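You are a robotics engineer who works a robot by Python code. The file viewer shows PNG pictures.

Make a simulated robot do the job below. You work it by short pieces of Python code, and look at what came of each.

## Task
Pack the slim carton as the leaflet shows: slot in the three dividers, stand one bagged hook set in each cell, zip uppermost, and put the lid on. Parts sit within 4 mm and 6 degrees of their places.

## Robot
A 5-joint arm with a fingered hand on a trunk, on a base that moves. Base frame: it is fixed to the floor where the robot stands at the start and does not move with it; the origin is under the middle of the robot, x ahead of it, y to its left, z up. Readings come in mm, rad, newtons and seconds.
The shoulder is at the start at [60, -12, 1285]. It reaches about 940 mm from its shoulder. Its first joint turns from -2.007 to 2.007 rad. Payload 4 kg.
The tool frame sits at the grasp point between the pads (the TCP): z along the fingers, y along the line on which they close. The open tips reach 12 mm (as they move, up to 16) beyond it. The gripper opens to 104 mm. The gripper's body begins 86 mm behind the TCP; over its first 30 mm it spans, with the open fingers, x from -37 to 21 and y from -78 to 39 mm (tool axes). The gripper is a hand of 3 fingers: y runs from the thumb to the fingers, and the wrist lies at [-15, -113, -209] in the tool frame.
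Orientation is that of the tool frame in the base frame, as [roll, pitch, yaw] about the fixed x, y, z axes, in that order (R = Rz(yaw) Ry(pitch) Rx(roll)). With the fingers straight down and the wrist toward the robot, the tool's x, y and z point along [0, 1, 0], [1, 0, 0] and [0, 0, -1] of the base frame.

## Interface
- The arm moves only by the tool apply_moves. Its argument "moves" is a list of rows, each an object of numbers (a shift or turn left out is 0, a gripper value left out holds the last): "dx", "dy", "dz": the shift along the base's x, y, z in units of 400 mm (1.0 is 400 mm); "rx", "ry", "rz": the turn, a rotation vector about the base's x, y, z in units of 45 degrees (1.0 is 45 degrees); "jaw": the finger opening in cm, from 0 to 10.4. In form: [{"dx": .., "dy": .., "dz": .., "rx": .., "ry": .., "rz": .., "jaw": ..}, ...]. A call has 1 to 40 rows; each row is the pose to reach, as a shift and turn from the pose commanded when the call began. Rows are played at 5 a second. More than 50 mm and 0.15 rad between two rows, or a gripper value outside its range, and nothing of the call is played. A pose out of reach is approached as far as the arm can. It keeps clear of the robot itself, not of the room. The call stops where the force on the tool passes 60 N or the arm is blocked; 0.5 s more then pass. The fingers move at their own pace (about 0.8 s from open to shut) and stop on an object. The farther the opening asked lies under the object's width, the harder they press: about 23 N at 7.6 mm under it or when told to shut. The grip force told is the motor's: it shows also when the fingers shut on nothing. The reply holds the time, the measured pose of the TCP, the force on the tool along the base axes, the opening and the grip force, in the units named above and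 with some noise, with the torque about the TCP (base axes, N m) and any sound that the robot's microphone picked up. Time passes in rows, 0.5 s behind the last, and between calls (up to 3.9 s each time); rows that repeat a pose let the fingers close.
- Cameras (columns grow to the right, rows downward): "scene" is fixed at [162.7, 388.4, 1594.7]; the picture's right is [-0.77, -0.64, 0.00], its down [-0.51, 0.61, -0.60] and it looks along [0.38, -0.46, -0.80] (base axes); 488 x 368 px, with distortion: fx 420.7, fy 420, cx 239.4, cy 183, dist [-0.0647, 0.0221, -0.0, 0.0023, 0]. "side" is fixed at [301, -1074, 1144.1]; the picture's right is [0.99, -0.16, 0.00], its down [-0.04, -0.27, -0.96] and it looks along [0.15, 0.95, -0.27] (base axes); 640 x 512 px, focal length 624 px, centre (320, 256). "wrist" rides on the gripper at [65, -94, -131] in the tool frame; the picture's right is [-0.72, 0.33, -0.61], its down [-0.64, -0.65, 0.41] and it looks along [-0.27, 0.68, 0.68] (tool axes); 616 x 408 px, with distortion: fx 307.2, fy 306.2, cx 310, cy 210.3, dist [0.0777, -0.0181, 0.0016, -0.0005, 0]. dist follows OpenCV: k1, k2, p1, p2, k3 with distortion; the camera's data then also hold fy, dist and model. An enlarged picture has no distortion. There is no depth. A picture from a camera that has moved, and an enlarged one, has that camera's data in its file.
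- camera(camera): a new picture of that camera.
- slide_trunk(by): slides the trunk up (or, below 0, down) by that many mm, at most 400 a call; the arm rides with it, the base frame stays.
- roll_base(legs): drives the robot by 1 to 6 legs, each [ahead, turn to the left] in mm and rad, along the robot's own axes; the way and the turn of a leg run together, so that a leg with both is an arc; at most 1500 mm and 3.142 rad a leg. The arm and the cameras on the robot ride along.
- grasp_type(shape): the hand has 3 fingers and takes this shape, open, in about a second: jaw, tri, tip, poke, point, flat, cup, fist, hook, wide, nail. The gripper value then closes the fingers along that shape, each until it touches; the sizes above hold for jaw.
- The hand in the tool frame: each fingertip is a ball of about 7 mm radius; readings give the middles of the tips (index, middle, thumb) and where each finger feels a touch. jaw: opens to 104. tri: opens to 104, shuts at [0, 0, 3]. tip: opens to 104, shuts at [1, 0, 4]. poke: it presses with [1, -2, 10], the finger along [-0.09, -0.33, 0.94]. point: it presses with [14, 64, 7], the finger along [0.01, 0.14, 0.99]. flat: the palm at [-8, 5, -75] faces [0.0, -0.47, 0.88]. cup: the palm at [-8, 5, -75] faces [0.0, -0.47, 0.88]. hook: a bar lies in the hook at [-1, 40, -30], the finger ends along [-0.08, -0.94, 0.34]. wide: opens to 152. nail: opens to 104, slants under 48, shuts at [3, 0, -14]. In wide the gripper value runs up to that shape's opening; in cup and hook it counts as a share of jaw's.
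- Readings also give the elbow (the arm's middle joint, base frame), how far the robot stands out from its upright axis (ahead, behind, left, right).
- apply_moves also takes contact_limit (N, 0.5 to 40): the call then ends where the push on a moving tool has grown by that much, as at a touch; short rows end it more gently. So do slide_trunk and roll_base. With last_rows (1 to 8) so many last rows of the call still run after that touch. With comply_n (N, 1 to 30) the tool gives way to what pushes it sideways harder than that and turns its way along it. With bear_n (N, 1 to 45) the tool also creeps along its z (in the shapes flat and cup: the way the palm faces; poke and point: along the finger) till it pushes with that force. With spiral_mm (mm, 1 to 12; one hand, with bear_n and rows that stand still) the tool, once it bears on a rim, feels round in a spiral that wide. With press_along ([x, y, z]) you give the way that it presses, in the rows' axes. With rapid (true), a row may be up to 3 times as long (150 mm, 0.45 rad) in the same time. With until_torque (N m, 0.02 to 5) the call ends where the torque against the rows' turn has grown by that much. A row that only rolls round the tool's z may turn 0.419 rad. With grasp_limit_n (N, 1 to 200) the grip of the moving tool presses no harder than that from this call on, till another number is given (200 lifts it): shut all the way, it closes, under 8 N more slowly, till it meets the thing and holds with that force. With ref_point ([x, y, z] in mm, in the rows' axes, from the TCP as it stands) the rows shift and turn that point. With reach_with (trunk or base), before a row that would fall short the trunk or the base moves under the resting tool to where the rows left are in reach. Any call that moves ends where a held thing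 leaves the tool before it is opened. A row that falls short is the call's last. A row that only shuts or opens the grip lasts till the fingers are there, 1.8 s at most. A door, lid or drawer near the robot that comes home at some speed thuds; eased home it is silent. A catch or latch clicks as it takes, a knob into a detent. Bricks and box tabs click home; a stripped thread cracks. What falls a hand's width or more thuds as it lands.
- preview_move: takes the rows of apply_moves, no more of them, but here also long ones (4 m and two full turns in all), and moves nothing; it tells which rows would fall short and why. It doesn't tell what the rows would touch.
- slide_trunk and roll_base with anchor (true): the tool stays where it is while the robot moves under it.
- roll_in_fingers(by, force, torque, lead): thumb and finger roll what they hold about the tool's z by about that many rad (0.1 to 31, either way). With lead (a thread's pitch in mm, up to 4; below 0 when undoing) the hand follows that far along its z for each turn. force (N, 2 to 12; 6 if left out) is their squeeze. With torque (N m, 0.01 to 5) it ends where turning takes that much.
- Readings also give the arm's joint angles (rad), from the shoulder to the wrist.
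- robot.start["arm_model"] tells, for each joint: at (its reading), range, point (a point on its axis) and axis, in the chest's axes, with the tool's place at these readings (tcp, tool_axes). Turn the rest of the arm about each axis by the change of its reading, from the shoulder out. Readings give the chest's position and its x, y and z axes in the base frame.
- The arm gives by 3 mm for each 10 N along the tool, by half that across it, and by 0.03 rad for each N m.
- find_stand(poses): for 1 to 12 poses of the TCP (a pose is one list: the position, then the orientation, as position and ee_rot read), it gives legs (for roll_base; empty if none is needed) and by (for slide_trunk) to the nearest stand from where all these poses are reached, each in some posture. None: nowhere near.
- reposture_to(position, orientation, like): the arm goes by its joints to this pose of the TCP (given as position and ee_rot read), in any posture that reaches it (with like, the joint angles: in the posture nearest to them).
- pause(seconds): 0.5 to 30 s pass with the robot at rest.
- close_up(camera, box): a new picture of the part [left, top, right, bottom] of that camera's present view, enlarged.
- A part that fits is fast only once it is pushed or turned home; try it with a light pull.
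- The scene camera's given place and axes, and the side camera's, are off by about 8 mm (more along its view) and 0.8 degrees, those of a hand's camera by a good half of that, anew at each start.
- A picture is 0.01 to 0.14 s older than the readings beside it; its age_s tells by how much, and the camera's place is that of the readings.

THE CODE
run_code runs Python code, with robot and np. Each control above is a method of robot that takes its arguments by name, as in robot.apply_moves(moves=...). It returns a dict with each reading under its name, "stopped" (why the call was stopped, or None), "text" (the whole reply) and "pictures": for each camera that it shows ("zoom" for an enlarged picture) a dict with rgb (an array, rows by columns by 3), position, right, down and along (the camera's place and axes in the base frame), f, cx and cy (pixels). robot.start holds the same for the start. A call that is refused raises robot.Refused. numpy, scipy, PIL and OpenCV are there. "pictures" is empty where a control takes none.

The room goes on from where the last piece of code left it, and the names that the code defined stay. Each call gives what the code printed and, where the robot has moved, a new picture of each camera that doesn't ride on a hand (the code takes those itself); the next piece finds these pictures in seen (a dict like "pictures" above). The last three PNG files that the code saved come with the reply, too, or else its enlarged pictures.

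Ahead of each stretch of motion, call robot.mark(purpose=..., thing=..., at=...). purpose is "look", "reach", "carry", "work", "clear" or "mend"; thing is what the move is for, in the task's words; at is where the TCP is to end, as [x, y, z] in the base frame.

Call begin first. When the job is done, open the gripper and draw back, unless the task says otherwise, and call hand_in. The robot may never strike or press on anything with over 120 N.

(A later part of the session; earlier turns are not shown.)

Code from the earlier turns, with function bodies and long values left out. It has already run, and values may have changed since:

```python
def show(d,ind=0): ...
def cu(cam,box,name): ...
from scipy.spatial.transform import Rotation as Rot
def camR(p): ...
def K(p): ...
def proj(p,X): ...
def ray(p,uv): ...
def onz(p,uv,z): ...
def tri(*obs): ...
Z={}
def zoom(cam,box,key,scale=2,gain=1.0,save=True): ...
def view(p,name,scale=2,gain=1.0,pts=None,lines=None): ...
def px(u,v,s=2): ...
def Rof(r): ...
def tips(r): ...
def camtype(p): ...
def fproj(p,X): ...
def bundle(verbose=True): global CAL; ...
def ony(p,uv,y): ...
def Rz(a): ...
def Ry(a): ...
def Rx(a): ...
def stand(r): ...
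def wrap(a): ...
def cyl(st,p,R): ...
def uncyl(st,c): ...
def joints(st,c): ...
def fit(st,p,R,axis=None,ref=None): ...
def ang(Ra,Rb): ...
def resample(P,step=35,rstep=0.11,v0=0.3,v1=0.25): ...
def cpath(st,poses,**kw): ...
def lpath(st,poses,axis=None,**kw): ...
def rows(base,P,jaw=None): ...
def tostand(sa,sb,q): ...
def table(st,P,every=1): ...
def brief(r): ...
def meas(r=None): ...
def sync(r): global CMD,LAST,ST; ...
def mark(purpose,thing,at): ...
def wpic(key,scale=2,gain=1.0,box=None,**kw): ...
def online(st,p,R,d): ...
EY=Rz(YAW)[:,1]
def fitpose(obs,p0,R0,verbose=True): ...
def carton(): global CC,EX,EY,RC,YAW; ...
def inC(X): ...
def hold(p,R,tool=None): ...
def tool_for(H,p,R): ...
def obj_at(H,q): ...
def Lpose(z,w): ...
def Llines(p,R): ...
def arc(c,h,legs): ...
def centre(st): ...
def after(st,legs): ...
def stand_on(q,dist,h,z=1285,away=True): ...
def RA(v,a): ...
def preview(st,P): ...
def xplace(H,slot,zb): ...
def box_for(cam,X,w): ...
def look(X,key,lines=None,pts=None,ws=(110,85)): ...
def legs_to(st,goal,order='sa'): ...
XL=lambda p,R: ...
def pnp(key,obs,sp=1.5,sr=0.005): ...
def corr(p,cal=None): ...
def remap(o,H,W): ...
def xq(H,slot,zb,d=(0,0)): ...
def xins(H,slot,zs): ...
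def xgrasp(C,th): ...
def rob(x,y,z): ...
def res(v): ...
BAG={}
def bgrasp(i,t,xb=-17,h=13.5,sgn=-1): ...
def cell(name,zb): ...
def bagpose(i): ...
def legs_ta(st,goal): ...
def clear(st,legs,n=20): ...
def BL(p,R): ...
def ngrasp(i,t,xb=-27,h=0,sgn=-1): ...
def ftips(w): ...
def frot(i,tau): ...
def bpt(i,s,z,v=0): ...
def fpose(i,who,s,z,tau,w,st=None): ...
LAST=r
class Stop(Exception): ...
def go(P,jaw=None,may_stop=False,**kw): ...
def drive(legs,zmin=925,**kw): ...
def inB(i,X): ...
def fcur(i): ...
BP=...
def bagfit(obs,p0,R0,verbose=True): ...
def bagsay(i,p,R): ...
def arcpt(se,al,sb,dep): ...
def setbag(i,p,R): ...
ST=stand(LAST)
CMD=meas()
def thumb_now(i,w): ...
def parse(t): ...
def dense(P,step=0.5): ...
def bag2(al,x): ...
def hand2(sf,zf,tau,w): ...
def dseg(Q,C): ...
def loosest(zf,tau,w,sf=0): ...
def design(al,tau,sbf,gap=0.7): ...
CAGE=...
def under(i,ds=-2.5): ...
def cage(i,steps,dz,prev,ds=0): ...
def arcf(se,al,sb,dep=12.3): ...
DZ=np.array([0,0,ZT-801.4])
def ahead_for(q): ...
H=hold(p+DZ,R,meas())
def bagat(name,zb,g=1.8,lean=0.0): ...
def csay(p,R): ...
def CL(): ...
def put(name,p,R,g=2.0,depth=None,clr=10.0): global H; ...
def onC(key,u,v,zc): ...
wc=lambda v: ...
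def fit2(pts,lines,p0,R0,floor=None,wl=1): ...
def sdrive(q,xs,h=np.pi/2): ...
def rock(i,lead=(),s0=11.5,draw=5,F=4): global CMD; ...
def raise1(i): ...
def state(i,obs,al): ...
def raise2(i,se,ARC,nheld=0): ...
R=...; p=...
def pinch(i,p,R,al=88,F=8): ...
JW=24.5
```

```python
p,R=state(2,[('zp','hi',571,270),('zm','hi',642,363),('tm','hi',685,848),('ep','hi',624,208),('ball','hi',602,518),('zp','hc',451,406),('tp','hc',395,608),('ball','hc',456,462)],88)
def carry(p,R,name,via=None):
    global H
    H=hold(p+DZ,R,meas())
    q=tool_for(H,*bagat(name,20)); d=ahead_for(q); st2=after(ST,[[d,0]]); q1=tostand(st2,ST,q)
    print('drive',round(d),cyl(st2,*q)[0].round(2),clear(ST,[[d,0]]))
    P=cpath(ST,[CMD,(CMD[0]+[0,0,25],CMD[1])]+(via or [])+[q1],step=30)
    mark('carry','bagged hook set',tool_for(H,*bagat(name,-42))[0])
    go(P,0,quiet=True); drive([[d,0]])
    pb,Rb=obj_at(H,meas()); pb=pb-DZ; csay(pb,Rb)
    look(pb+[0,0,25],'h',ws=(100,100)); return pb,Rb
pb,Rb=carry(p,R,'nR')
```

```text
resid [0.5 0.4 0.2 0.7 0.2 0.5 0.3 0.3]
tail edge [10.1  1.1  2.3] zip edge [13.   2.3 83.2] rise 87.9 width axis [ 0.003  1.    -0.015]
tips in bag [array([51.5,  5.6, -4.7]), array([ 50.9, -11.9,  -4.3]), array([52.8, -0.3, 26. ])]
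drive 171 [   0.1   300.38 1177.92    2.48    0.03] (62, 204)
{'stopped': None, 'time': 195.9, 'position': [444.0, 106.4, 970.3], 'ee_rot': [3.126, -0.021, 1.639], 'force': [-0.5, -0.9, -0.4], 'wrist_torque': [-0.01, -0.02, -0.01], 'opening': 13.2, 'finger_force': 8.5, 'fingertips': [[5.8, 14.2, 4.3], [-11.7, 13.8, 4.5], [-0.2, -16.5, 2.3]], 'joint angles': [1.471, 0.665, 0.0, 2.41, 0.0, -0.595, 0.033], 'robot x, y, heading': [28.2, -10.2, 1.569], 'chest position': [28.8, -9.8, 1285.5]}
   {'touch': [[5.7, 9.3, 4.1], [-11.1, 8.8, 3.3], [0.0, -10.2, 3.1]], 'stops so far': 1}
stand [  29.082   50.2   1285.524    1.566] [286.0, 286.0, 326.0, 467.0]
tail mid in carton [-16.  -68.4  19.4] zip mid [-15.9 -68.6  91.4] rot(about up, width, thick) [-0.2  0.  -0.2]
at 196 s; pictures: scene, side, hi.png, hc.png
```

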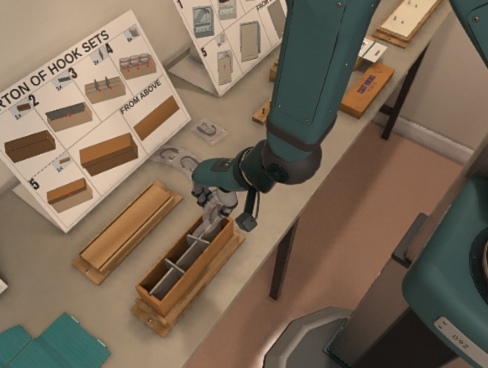

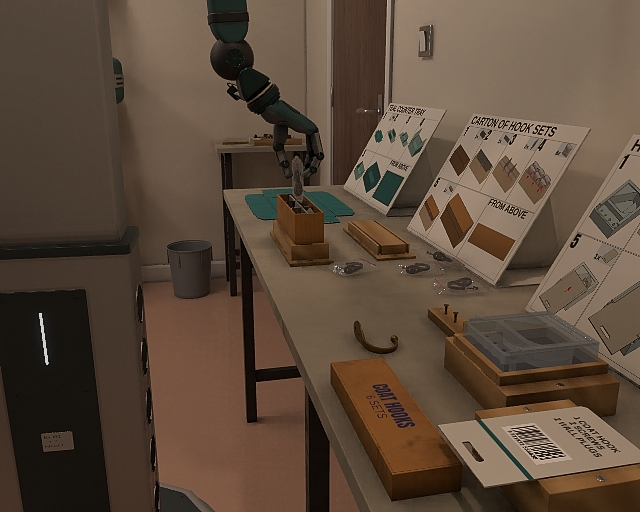

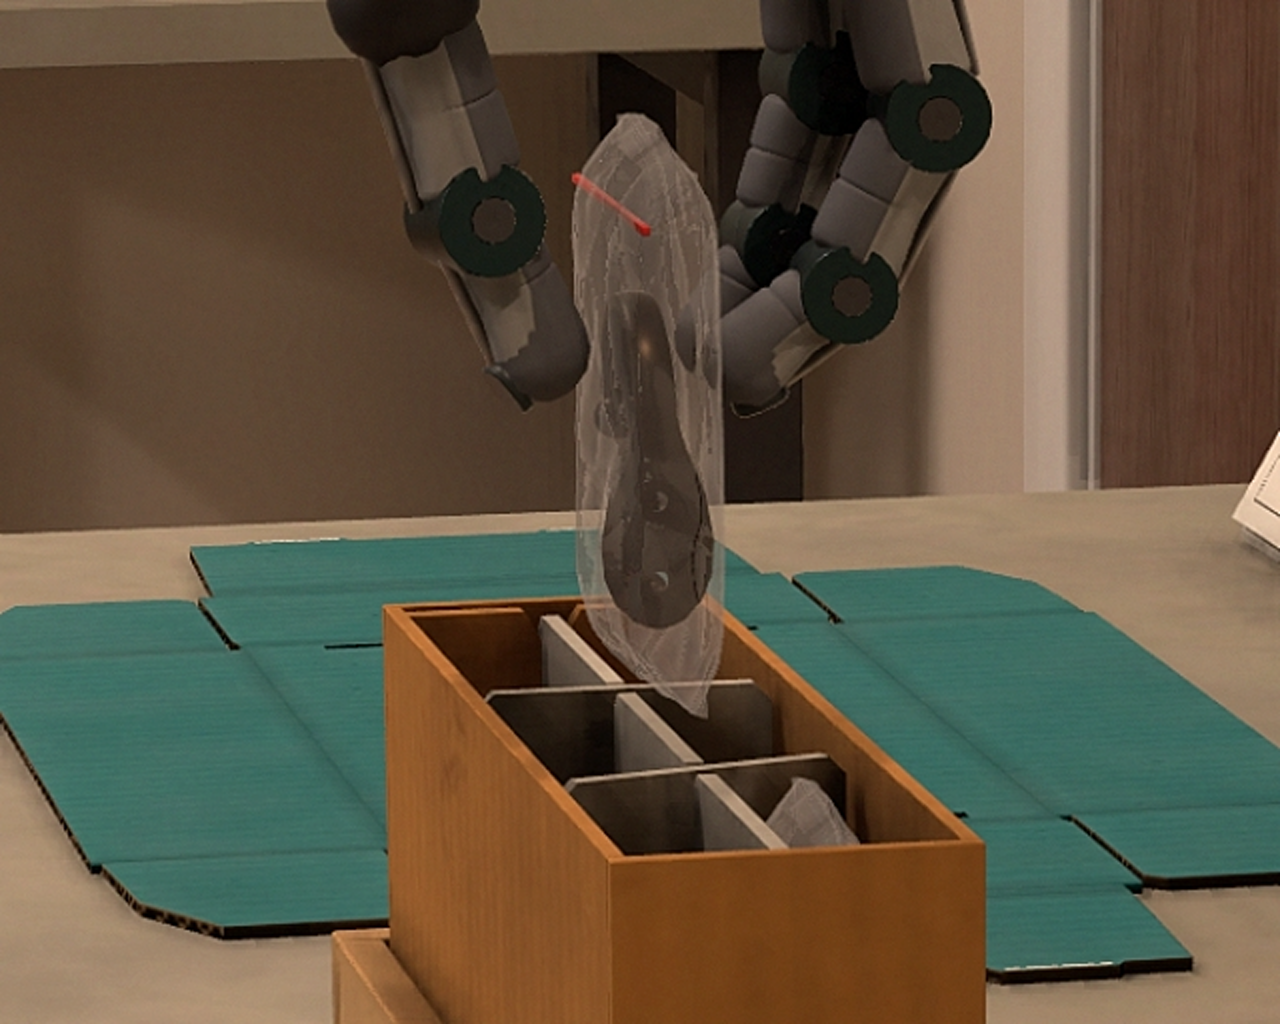

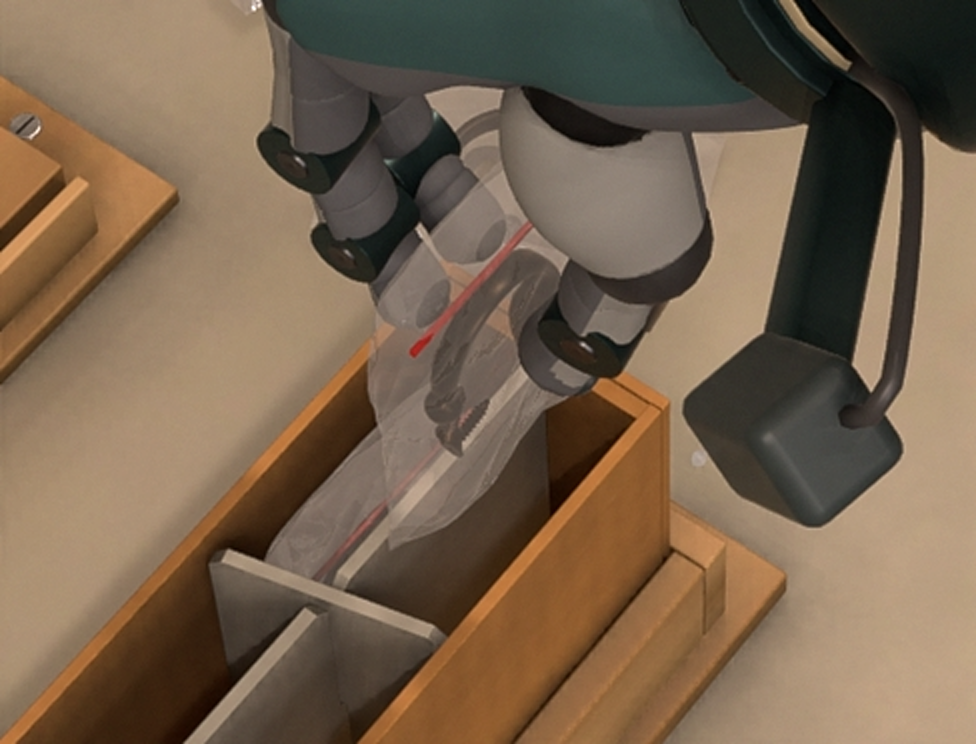

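```python
p,R=bagfit([('zp','hi',576,177),('zm','hi',647,232),('tm','hi',706,717),('ep','hi',621,114),('zp','hc',414,354),('ball','hc',443,406),('tp','hc',391,548)],pb,Rb)[:2]
csay(p,R)
def put(name,p,R,g=2.3,dy=0,clr=10.0,nudge=None,end=0):
    global H
    H=hold(p+DZ,R,CMD); z0=inC(p)[2]
    def at(zb,y=dy):
        pb,Rb=bagat(name,zb,g); pb=pb+EY*y; q=tool_for(H,pb,Rb); return fit(ST,*q,axis=[0,0,1],ref=pb)
    q=at(0); low=min(inC(q[0]-DZ+q[1]@t)[2] for t in np.array(LAST['fingertips'])); zb=clr-low
    print('yaw given up',np.degrees(q[2]).round(1),'depth',round(zb,1))
    P=[at(z)[:2] for z in [z0-6,5]+list(np.linspace(5,zb,6)[1:])]
    P[0]=((P[0][0]*.65+(CMD[0]-[0,0,6])*.35),P[0][1])
    if nudge is not None: P+=[at(zb,y)[:2] for y in nudge]
    r=go(P,0,contact_limit=3,may_stop=True,quiet=True); print(r['stopped'],r['force'],r['opening'])
    pb,Rb=obj_at(H,meas()); pb=pb-DZ; csay(pb,Rb); look(pb+[0,0,45],'h',lines=CL(),ws=(80,80)); return pb,Rb,at,zb
pb,Rb,at,zb=put('nR',p,R,dy=-0.8,nudge=[1.5,3,4])
```

```text
resid [0.3 0.2 0.1 0.3 0.4 0.2 0.3]
tail mid in carton [-16.2 -67.6  19.4] zip mid [-16.9 -68.5  91.4] rot(about up, width, thick) [ 0.6 -0.6 -0.8]
yaw given up 1.7 depth -40.9
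None [0.7, -0.7, -0.4] 13.2
tail mid in carton [-14.8 -64.  -41.2] zip mid [-14.9 -64.   30.8] rot(about up, width, thick) [ 2.2 -0.   0. ]
at 200 s; pictures: scene, side, hi.png, hc.png
```

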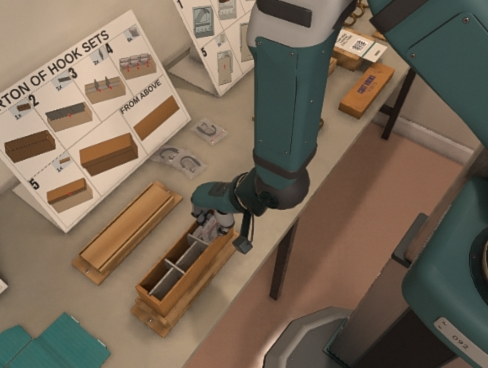

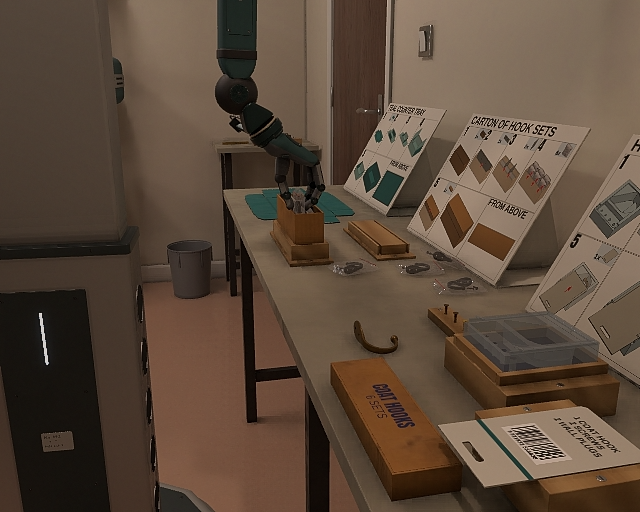

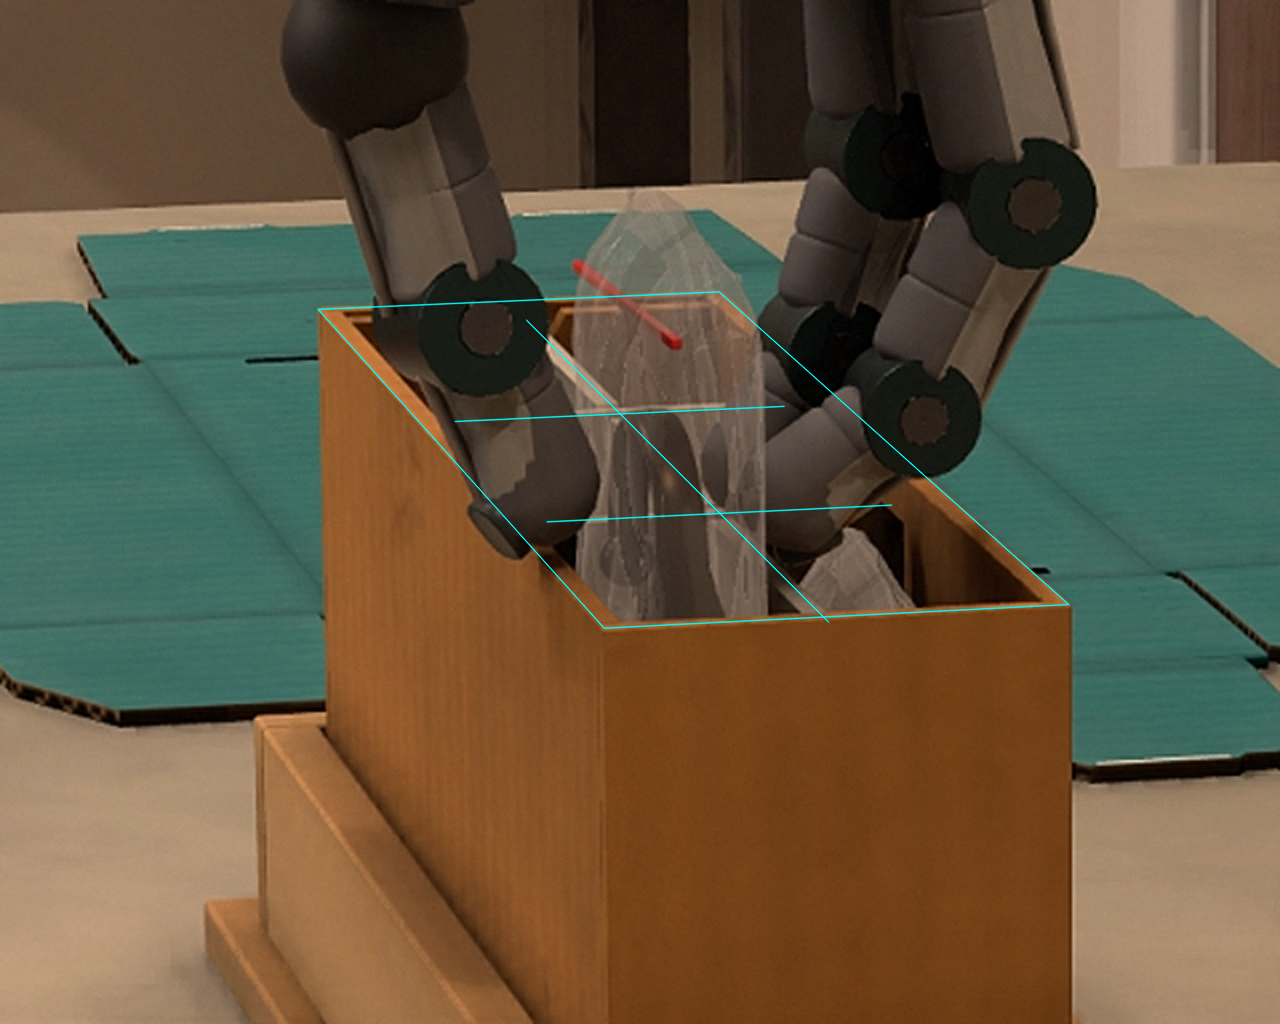

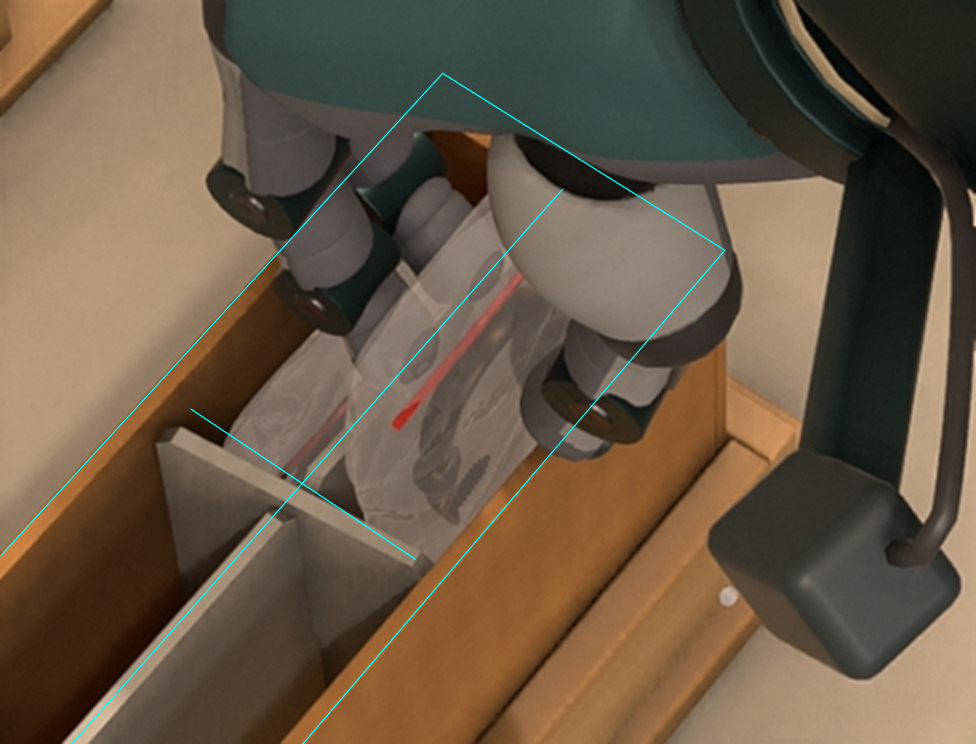

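```python
def dyaw(key,a,b):
    A,B=onC(key,*a,-1.8),onC(key,*b,-1.8); 
    if A[0]<B[0]: A,B=B,A
    print(A.round(1),B.round(1),'yaw',np.degrees(np.arctan2((A-B)[1],(A-B)[0])).round(1),'y at middle',np.interp(0,[B[0],A[0]],[B[1],A[1]]).round(1))
dyaw('hc',(177,434),(412,559))
look(wc([0,-34,-2]),'h',ws=(0,40))
```

```text
[ 20.7 -30.   -1.8] [-21.6 -34.3  -1.8] yaw 5.9 y at middle -32.1
at 200 s; pictures: hc.png
```

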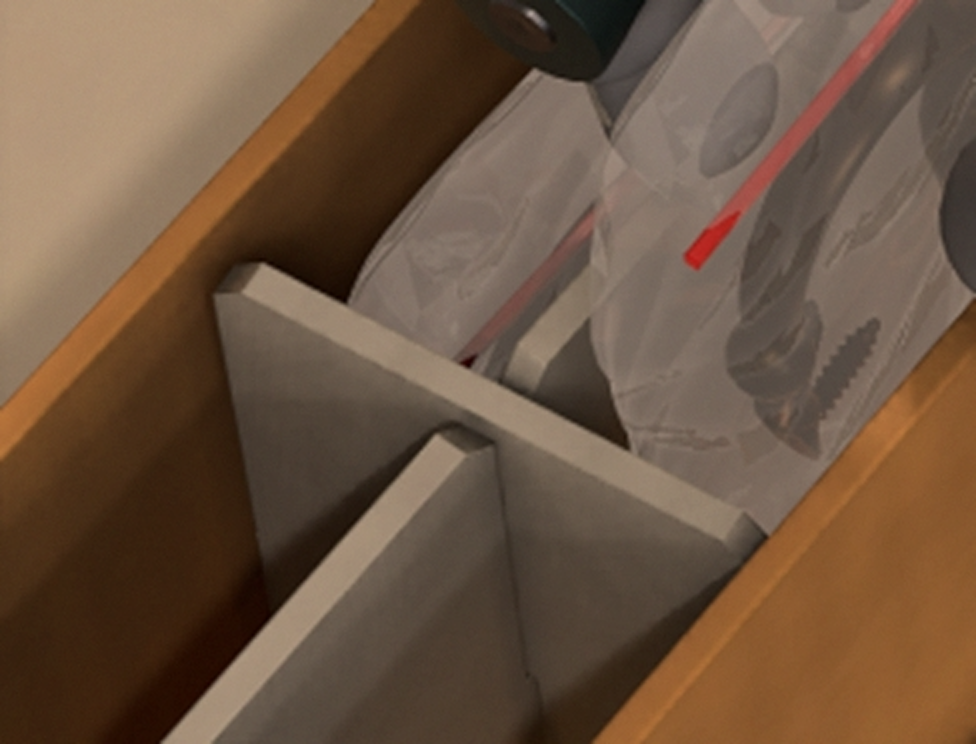

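```python
r=go([at(zb,5.6)[:2]],0,contact_limit=3,may_stop=True,quiet=True); print(r['stopped'],r['force'])
zoom('scene',box_for('scene',wc([0,0,-2]),70),'k',save=False); view(corr(Z['k']),'k',2,1.3)
def release(lead=()):
    lead=list(lead); p0,R0=lead[-1] if lead else CMD
    mark('clear','bagged hook set',p0+[0,0,40])
    if lead: go(lead,0,grasp_limit_n=2,quiet=True)
    r=go([(p0,R0),(p0,R0),(p0+[0,0,12],R0),(p0+[0,0,40],R0)],[24,24,36,55],may_stop=True,quiet=True,grasp_limit_n=2); print(r['stopped'],r['force'],r.get('sound'))
release([at(zb,3)[:2],at(zb,0.3)[:2]])
look(wc([0,-35,-8]),'h',ws=(70,75))
```

```text
None [0.4, 0.3, -0.6]
None [0.3, -0.9, -0.5] None
at 203 s; pictures: scene, side, k.png, hi.png, hc.png
```

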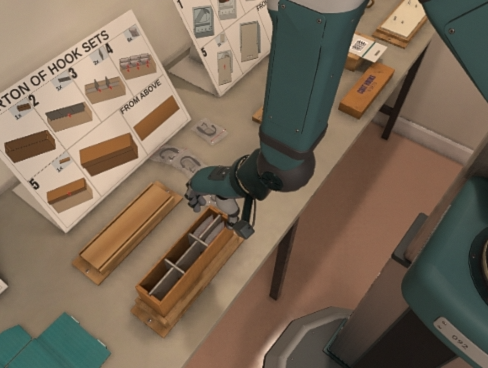

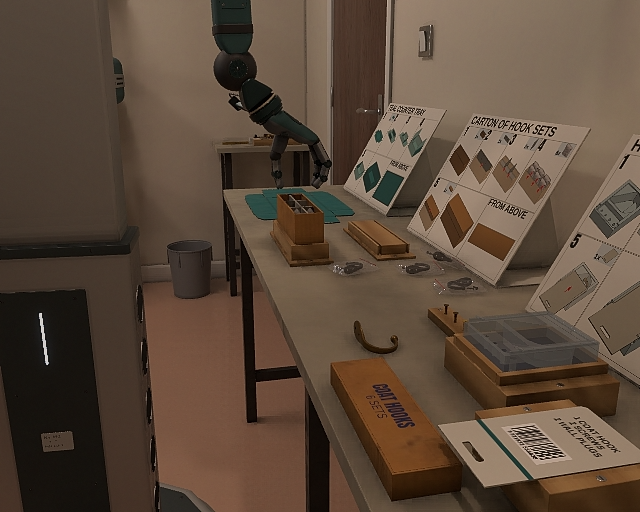

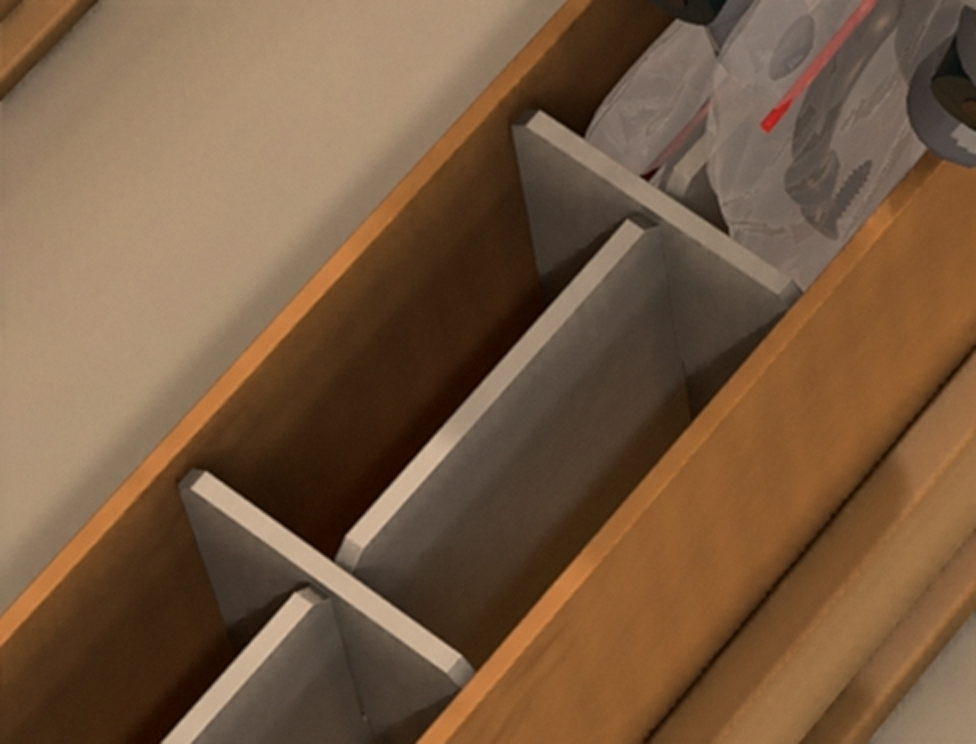

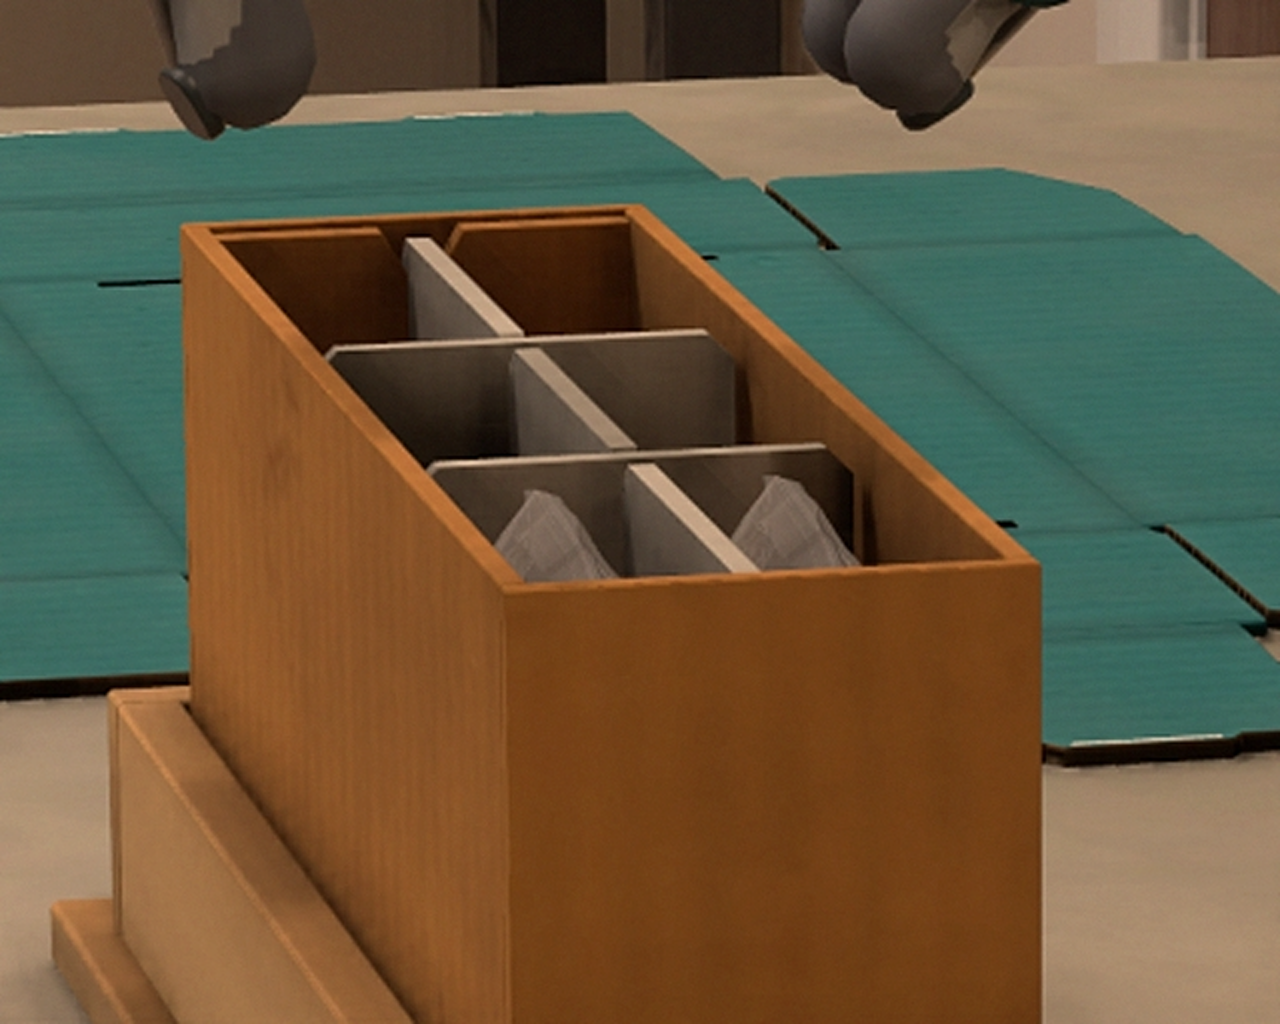

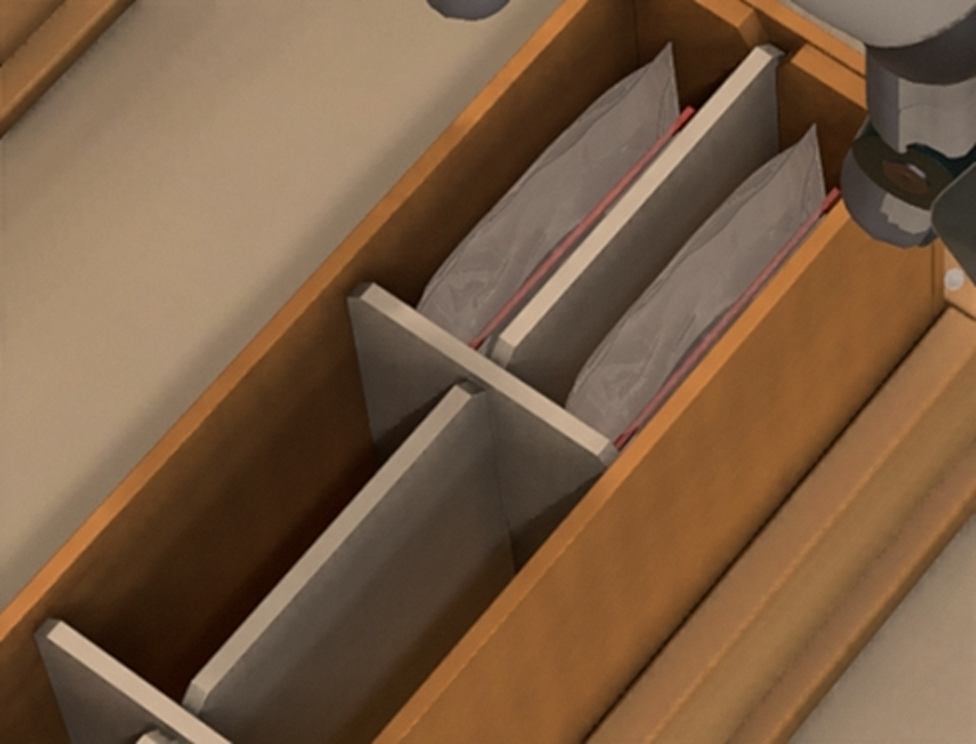

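```python
dyaw('k',(534,115),(789,291)); dyaw('k',(199,474),(456,663)); dyaw('hc',(367,286),(604,447))
dyaw('hi',(437,464),(824,446)); dyaw('hi',(336,349),(706,332))
for nm,pts,ls in [('fR',[('zm','hc',690,108),('em','hc',671,42),('ep','hi',770,475)],[('z','hc',472,347),('e','hi',853,565)]),('nR',[('zm','hc',838,190),('em','hc',816,123),('ep','hi',527,489)],[('z','hc',617,446),('e','hi',608,577)])]:
    pb,Rb=bagat(nm,-85,2); p,R=fit2(pts,ls,pb-DZ,Rb); csay(p,R); print([inC(p+R@np.array(BP[k])).round(1) for k in ('zp','zm','ep','em','tp','tm')])
wpic('hw',2,1.5,box=[120,200,320,400])
```

```text
[ 21.1 -32.5  -1.8] [-23.2 -31.9  -1.8] yaw -0.8 y at middle -32.2
[22.  34.  -1.8] [-21.9  34.5  -1.8] yaw -0.7 y at middle 34.2
[ 21.3 -32.6  -1.8] [-22.4 -32.3  -1.8] yaw -0.3 y at middle -32.4
[ 21.  -33.2  -1.8] [-22.2 -32.8  -1.8] yaw -0.5 y at middle -33.0
[21.6 33.6 -1.8] [-21.7  33.6  -1.8] yaw -0.1 y at middle 33.6
res [ 0.2  0.3 -0.2 -0.3 -0.1  0.   0.1 -0.1]
tail mid in carton [ 13.2 -63.7 -85.2] zip mid [ 10.  -62.3 -13.3] rot(about up, width, thick) [-1.7 -2.6  1.1]
[array([  7.9, -35.7, -13.9]), array([  6.3, -88.7, -12.9]), array([ 14.5, -34.8,  -4.4]), array([ 12.7, -92.3,  -4.1]), array([ 18.2, -35.2, -85.6]), array([ 16.5, -91.9, -84.6])]
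res [ 0.   0.2 -0.  -0.2  0.  -0.  -0.   0. ]
tail mid in carton [-14.3 -65.4 -85. ] zip mid [-16.8 -63.8 -13. ] rot(about up, width, thick) [-0.7 -2.   1.2]
[array([-19.4, -37.3, -13.7]), array([-20.1, -90.2, -12.6]), array([-12.8, -36.1,  -4.3]), array([-13.5, -93.7,  -3.7]), array([ -9.8, -36.8, -85.5]), array([-10.5, -93.5, -84.3])]
at 203 s; pictures: hw.png
```

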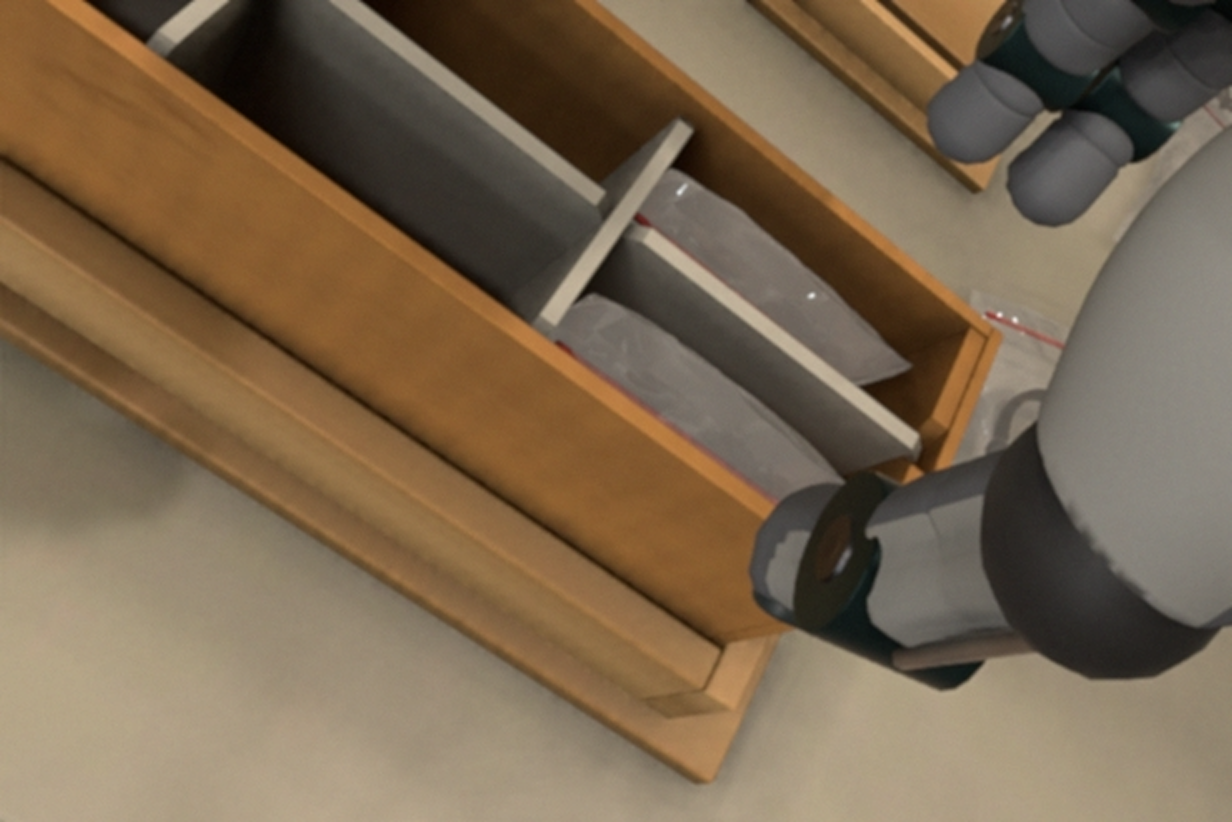

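```python
SLOT={'P':33.9,'M':-32.6}; CELLY={'L':66.8,'M':0.6,'R':-66.2}
def fetch(i,**kw):
    q=fpose(i,'f',40,35,np.radians(6),30); d=ahead_for(q); st2=after(ST,[[d,0]]); print('drive',round(d),st2,clear(ST,[[d,0]]))
    mark('reach','bagged hook set',fpose(i,'t',11.5,26,np.radians(6),73,st2)[0])
    if abs(d)>12: drive([[d,0]])
    rock(i,**kw); look(bpt(i,40,15),'h')
fetch(1)
```

```text
drive -254 [  27.888 -203.834 1285.524    1.566] (63, 206)
{'stopped': None, 'time': 205.6, 'position': [444.1, -142.1, 950.5], 'ee_rot': [3.136, -0.009, 1.663], 'force': [-0.3, 0.5, -0.3], 'wrist_torque': [0.04, 0.01, -0.03], 'opening': 52.7, 'finger_force': 0.1, 'fingertips': [[6.1, 33.8, 3.8], [-11.3, 34.1, 3.4], [0.4, -34.6, 2.7]], 'joint angles': [1.464, 0.733, 0.0, 2.374, 0.0, -0.616, 0.014], 'robot x, y, heading': [30.3, -260.3, 1.566], 'chest position': [29.4, -261.7, 1284.8]}
   {'stops so far': 1}
stand [  29.55  -201.7   1284.842    1.568] [286.0, 286.0, 326.0, 484.0]
hover [12.243  0.748 31.33 ]
touch at [12.589 -0.925 26.975] [0.2, -0.1, 1.4] [None, None, [0.3, -44.0, 10.6]] [0.5, -45.1, 3.4]
rocked [ 6.114  0.901 24.975] [-0.4, -0.3, 3.3] [None, None, [0.2, -42.9, 8.8]] [-0.2, -46.4, 3.1]
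at 211 s; pictures: scene, side, hi.png, hc.png
```

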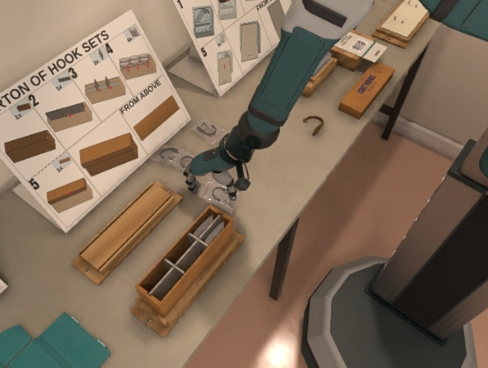

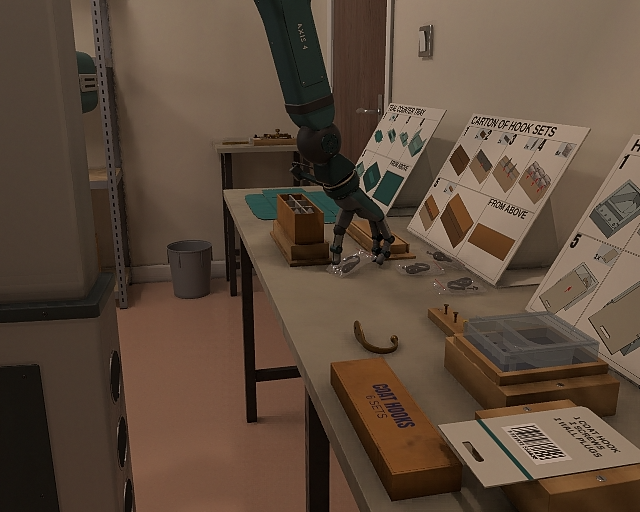

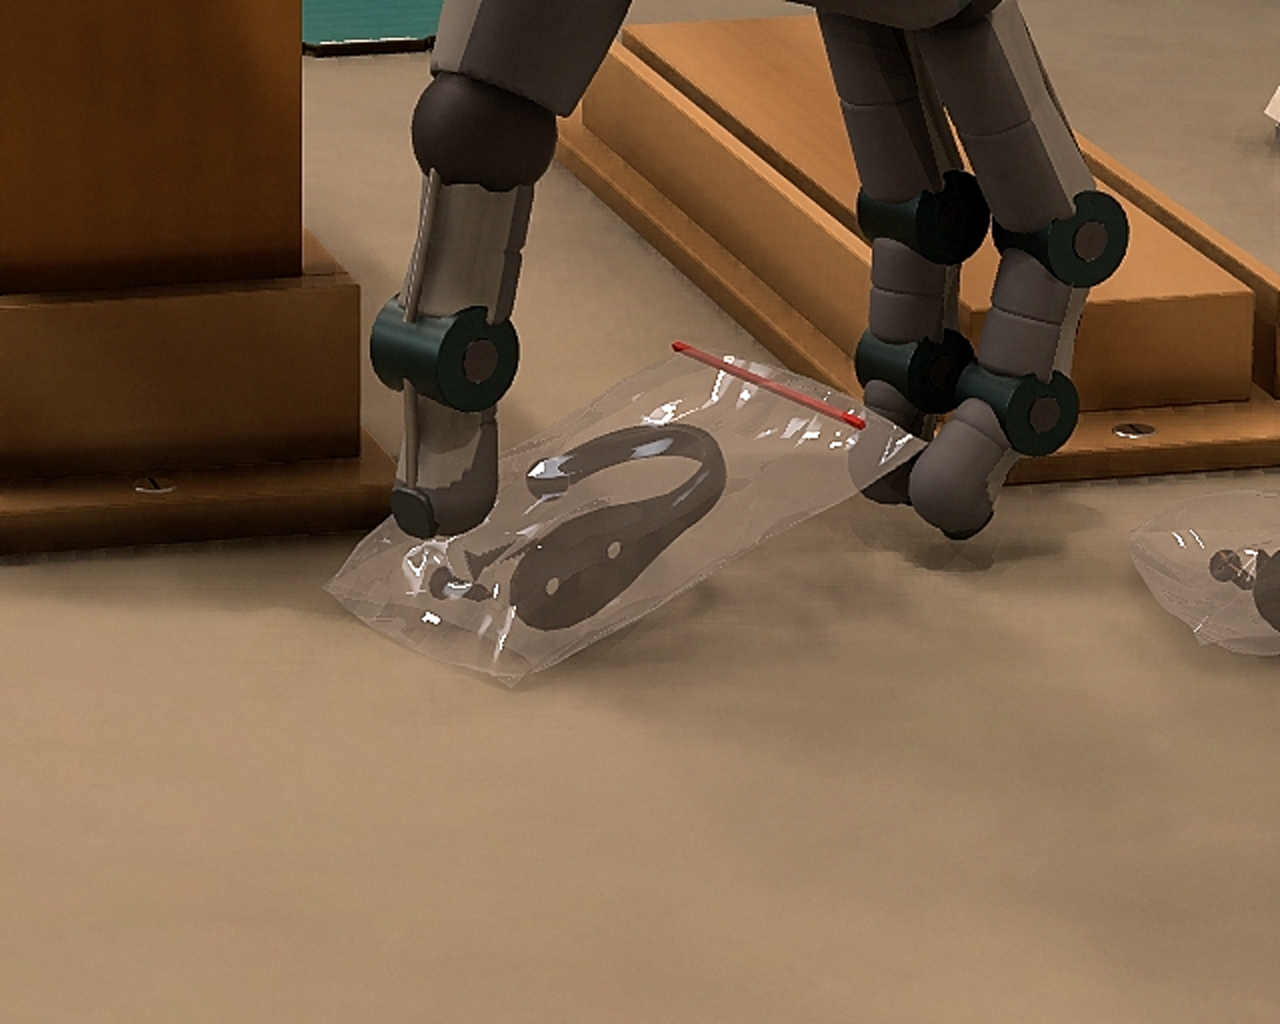

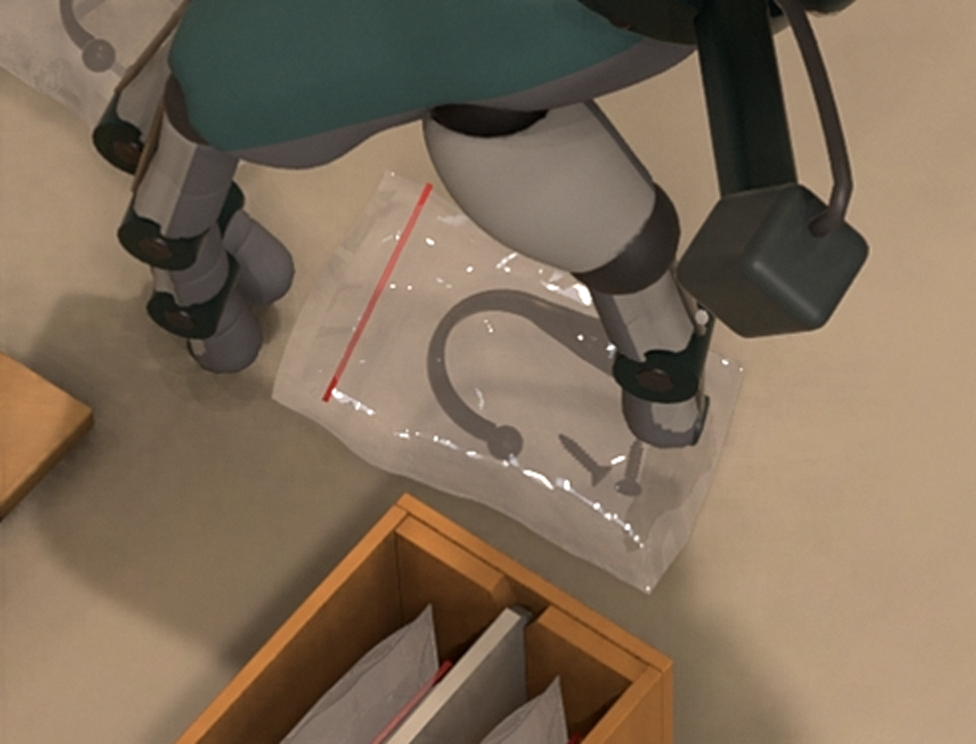

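```python
def raise1(i,zref=25.6):
    t0=thumb_now(i,73)
    P,J,t0=under(i,ds=min(0,6.6-t0[0])); dz=t0[2]-zref
    P2,J2=cage(i,CAGE[:5],dz,P[-1],ds=min(0,t0[0]-6.6))
    mark('work','bagged hook set',P2[-1][0])
    r=go(P+P2,J+J2,grasp_limit_n=4,may_stop=True,quiet=True)
    print(r['stopped'],r['opening'],r['finger_force'],r['force'],[inB(i,t).round(1) for t in tips(r)],r.get('touch'))
    look(bpt(i,35,25),'h')
raise1(1,25.0)
```

```text
None 32.2 1.1 [0.0, 0.3, 0.4] [array([50.9,  5. , 23.7]), array([ 51.9, -10.8,  22.2]), array([ 8.4, -0.3, 30.6])] None
at 214 s; pictures: scene, side, hi.png, hc.png
```

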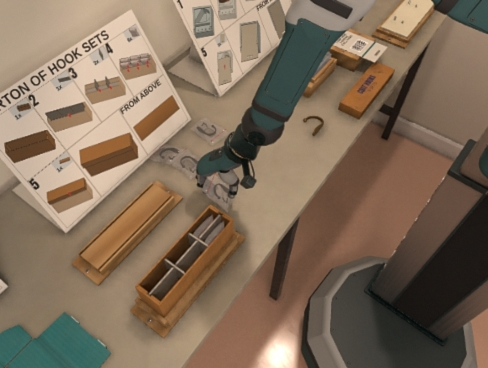

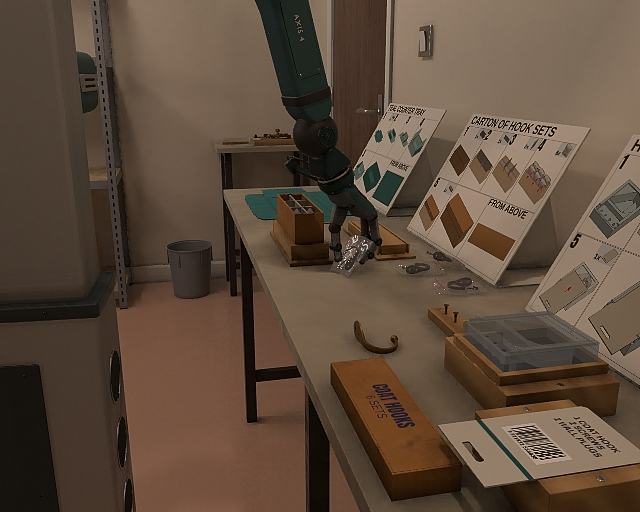

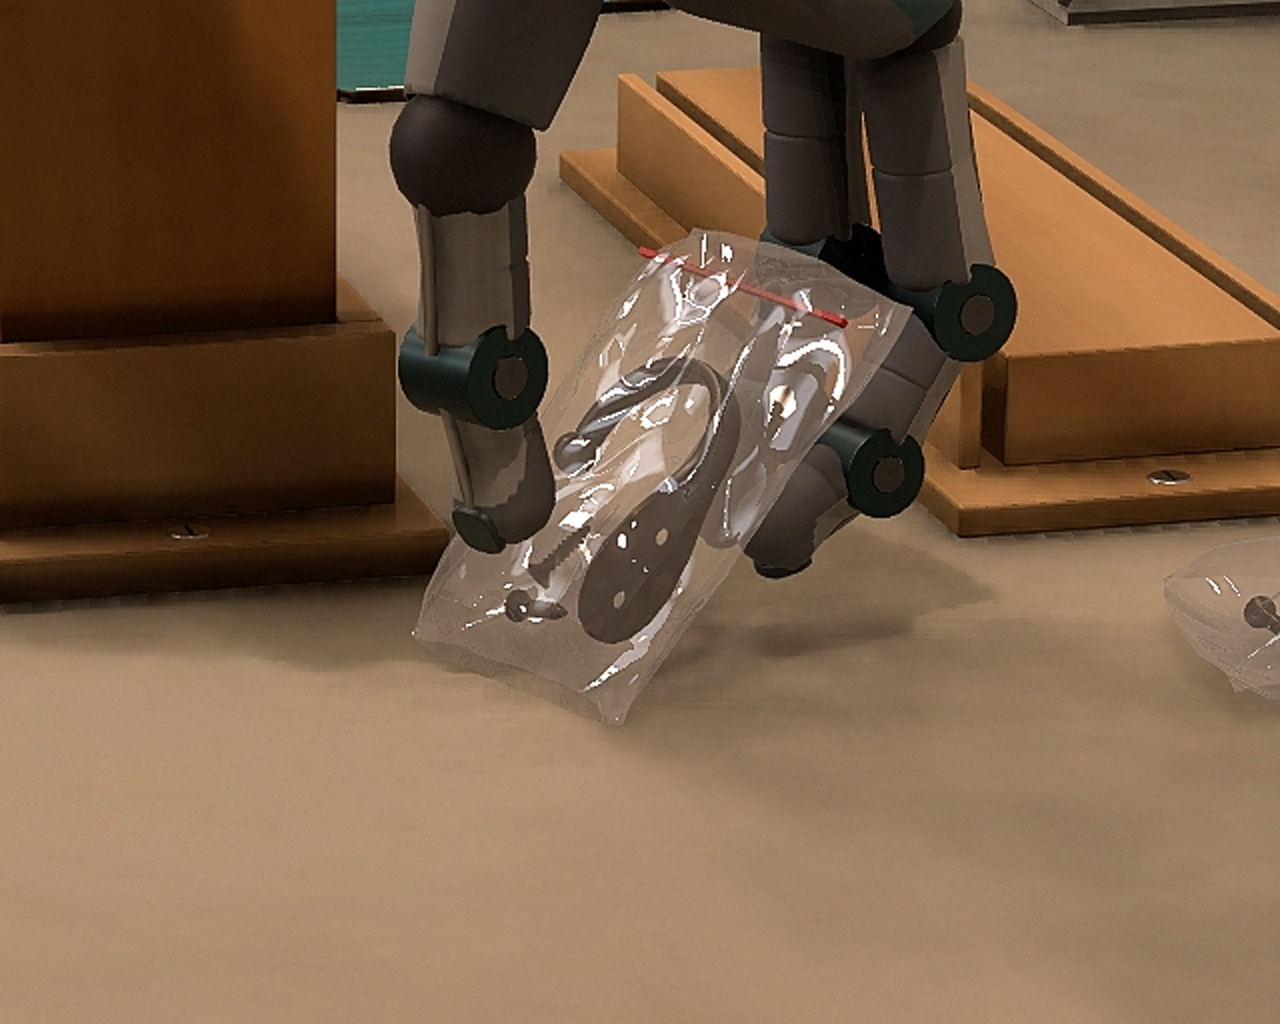

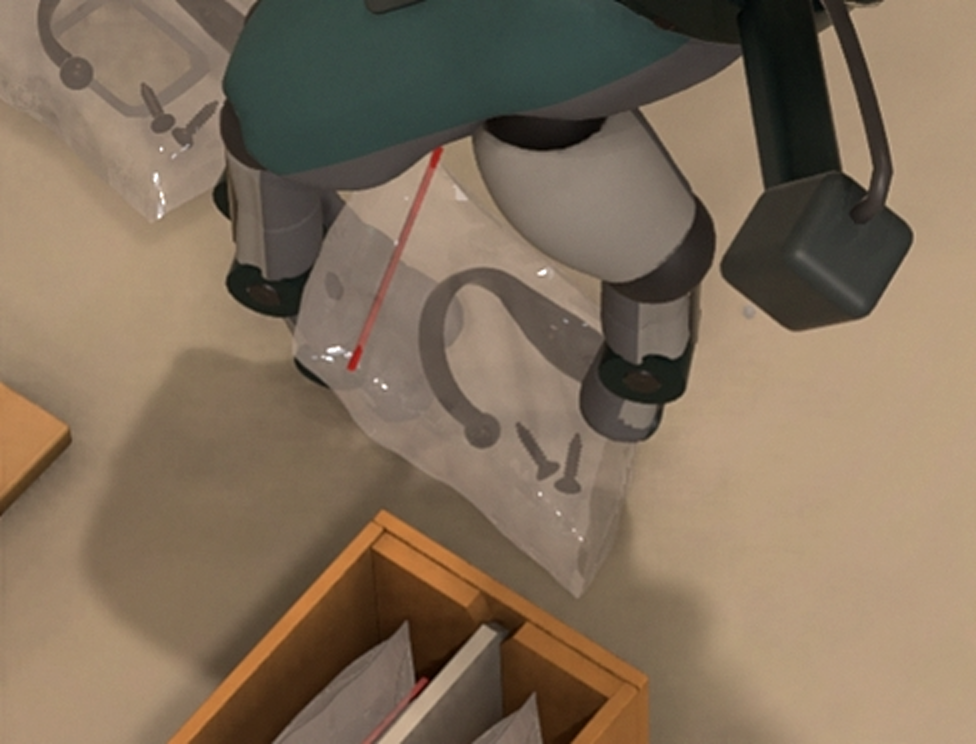

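```python
p,R=state(1,[('zp','hi',641,250),('zm','hi',845,323),('ball','hi',575,451),('tp','hi',411,636),('tm','hi',623,724),('em','hi',912,308),('ep','hi',693,228),
('zp','hc',352,369),('zm','hc',438,149),('ball','hc',483,430),('tp','hc',579,598)],46)
se=inB(1,p+R@[0,0,-4.1])[0]; sb0=np.mean([((t-DZ-p)@R)[0] for t in tips(LAST)[:2]]); print(se,sb0)
assert 42<sb0<51
raise2(1,se+0.5,[(52,sb0,5,34),(57,sb0,0.5,34),(60,sb0,0.5,37.2),(64,(2*sb0+54)/3,0.5,31.5),(69,(sb0+54)/2+.5,1,27),(75,52.5,1,23.5),(81,54,1.5,23.5),(85,54.5,1.5,23.5)],nheld=2)
```

```text
resid [0.2 0.4 0.4 0.1 0.7 0.4 0.2 0.2 0.4 0.1 0. ]
tail edge [10.1 -0.2  1.3] zip edge [64.5  3.9 61.2] rise 47.6 width axis [-0.073  0.997 -0.001]
tips in bag [array([45.8,  2.1, -8.6]), array([ 44.5, -13.7,  -9.5]), array([22. , -0. , 27.7])]
10.052400121758055 45.150016195427845
stopped in row 1: the held thing left the tool; the commanded pose is now the measured one 36.1 0.1 [0.4, 0.1, -0.1] [array([53.3,  7.4, 21.9]), array([53. , -9.3, 21. ]), array([ 5.4,  0.6, 31.3])] None
at 215 s; pictures: scene, side, hi.png, hc.png
```

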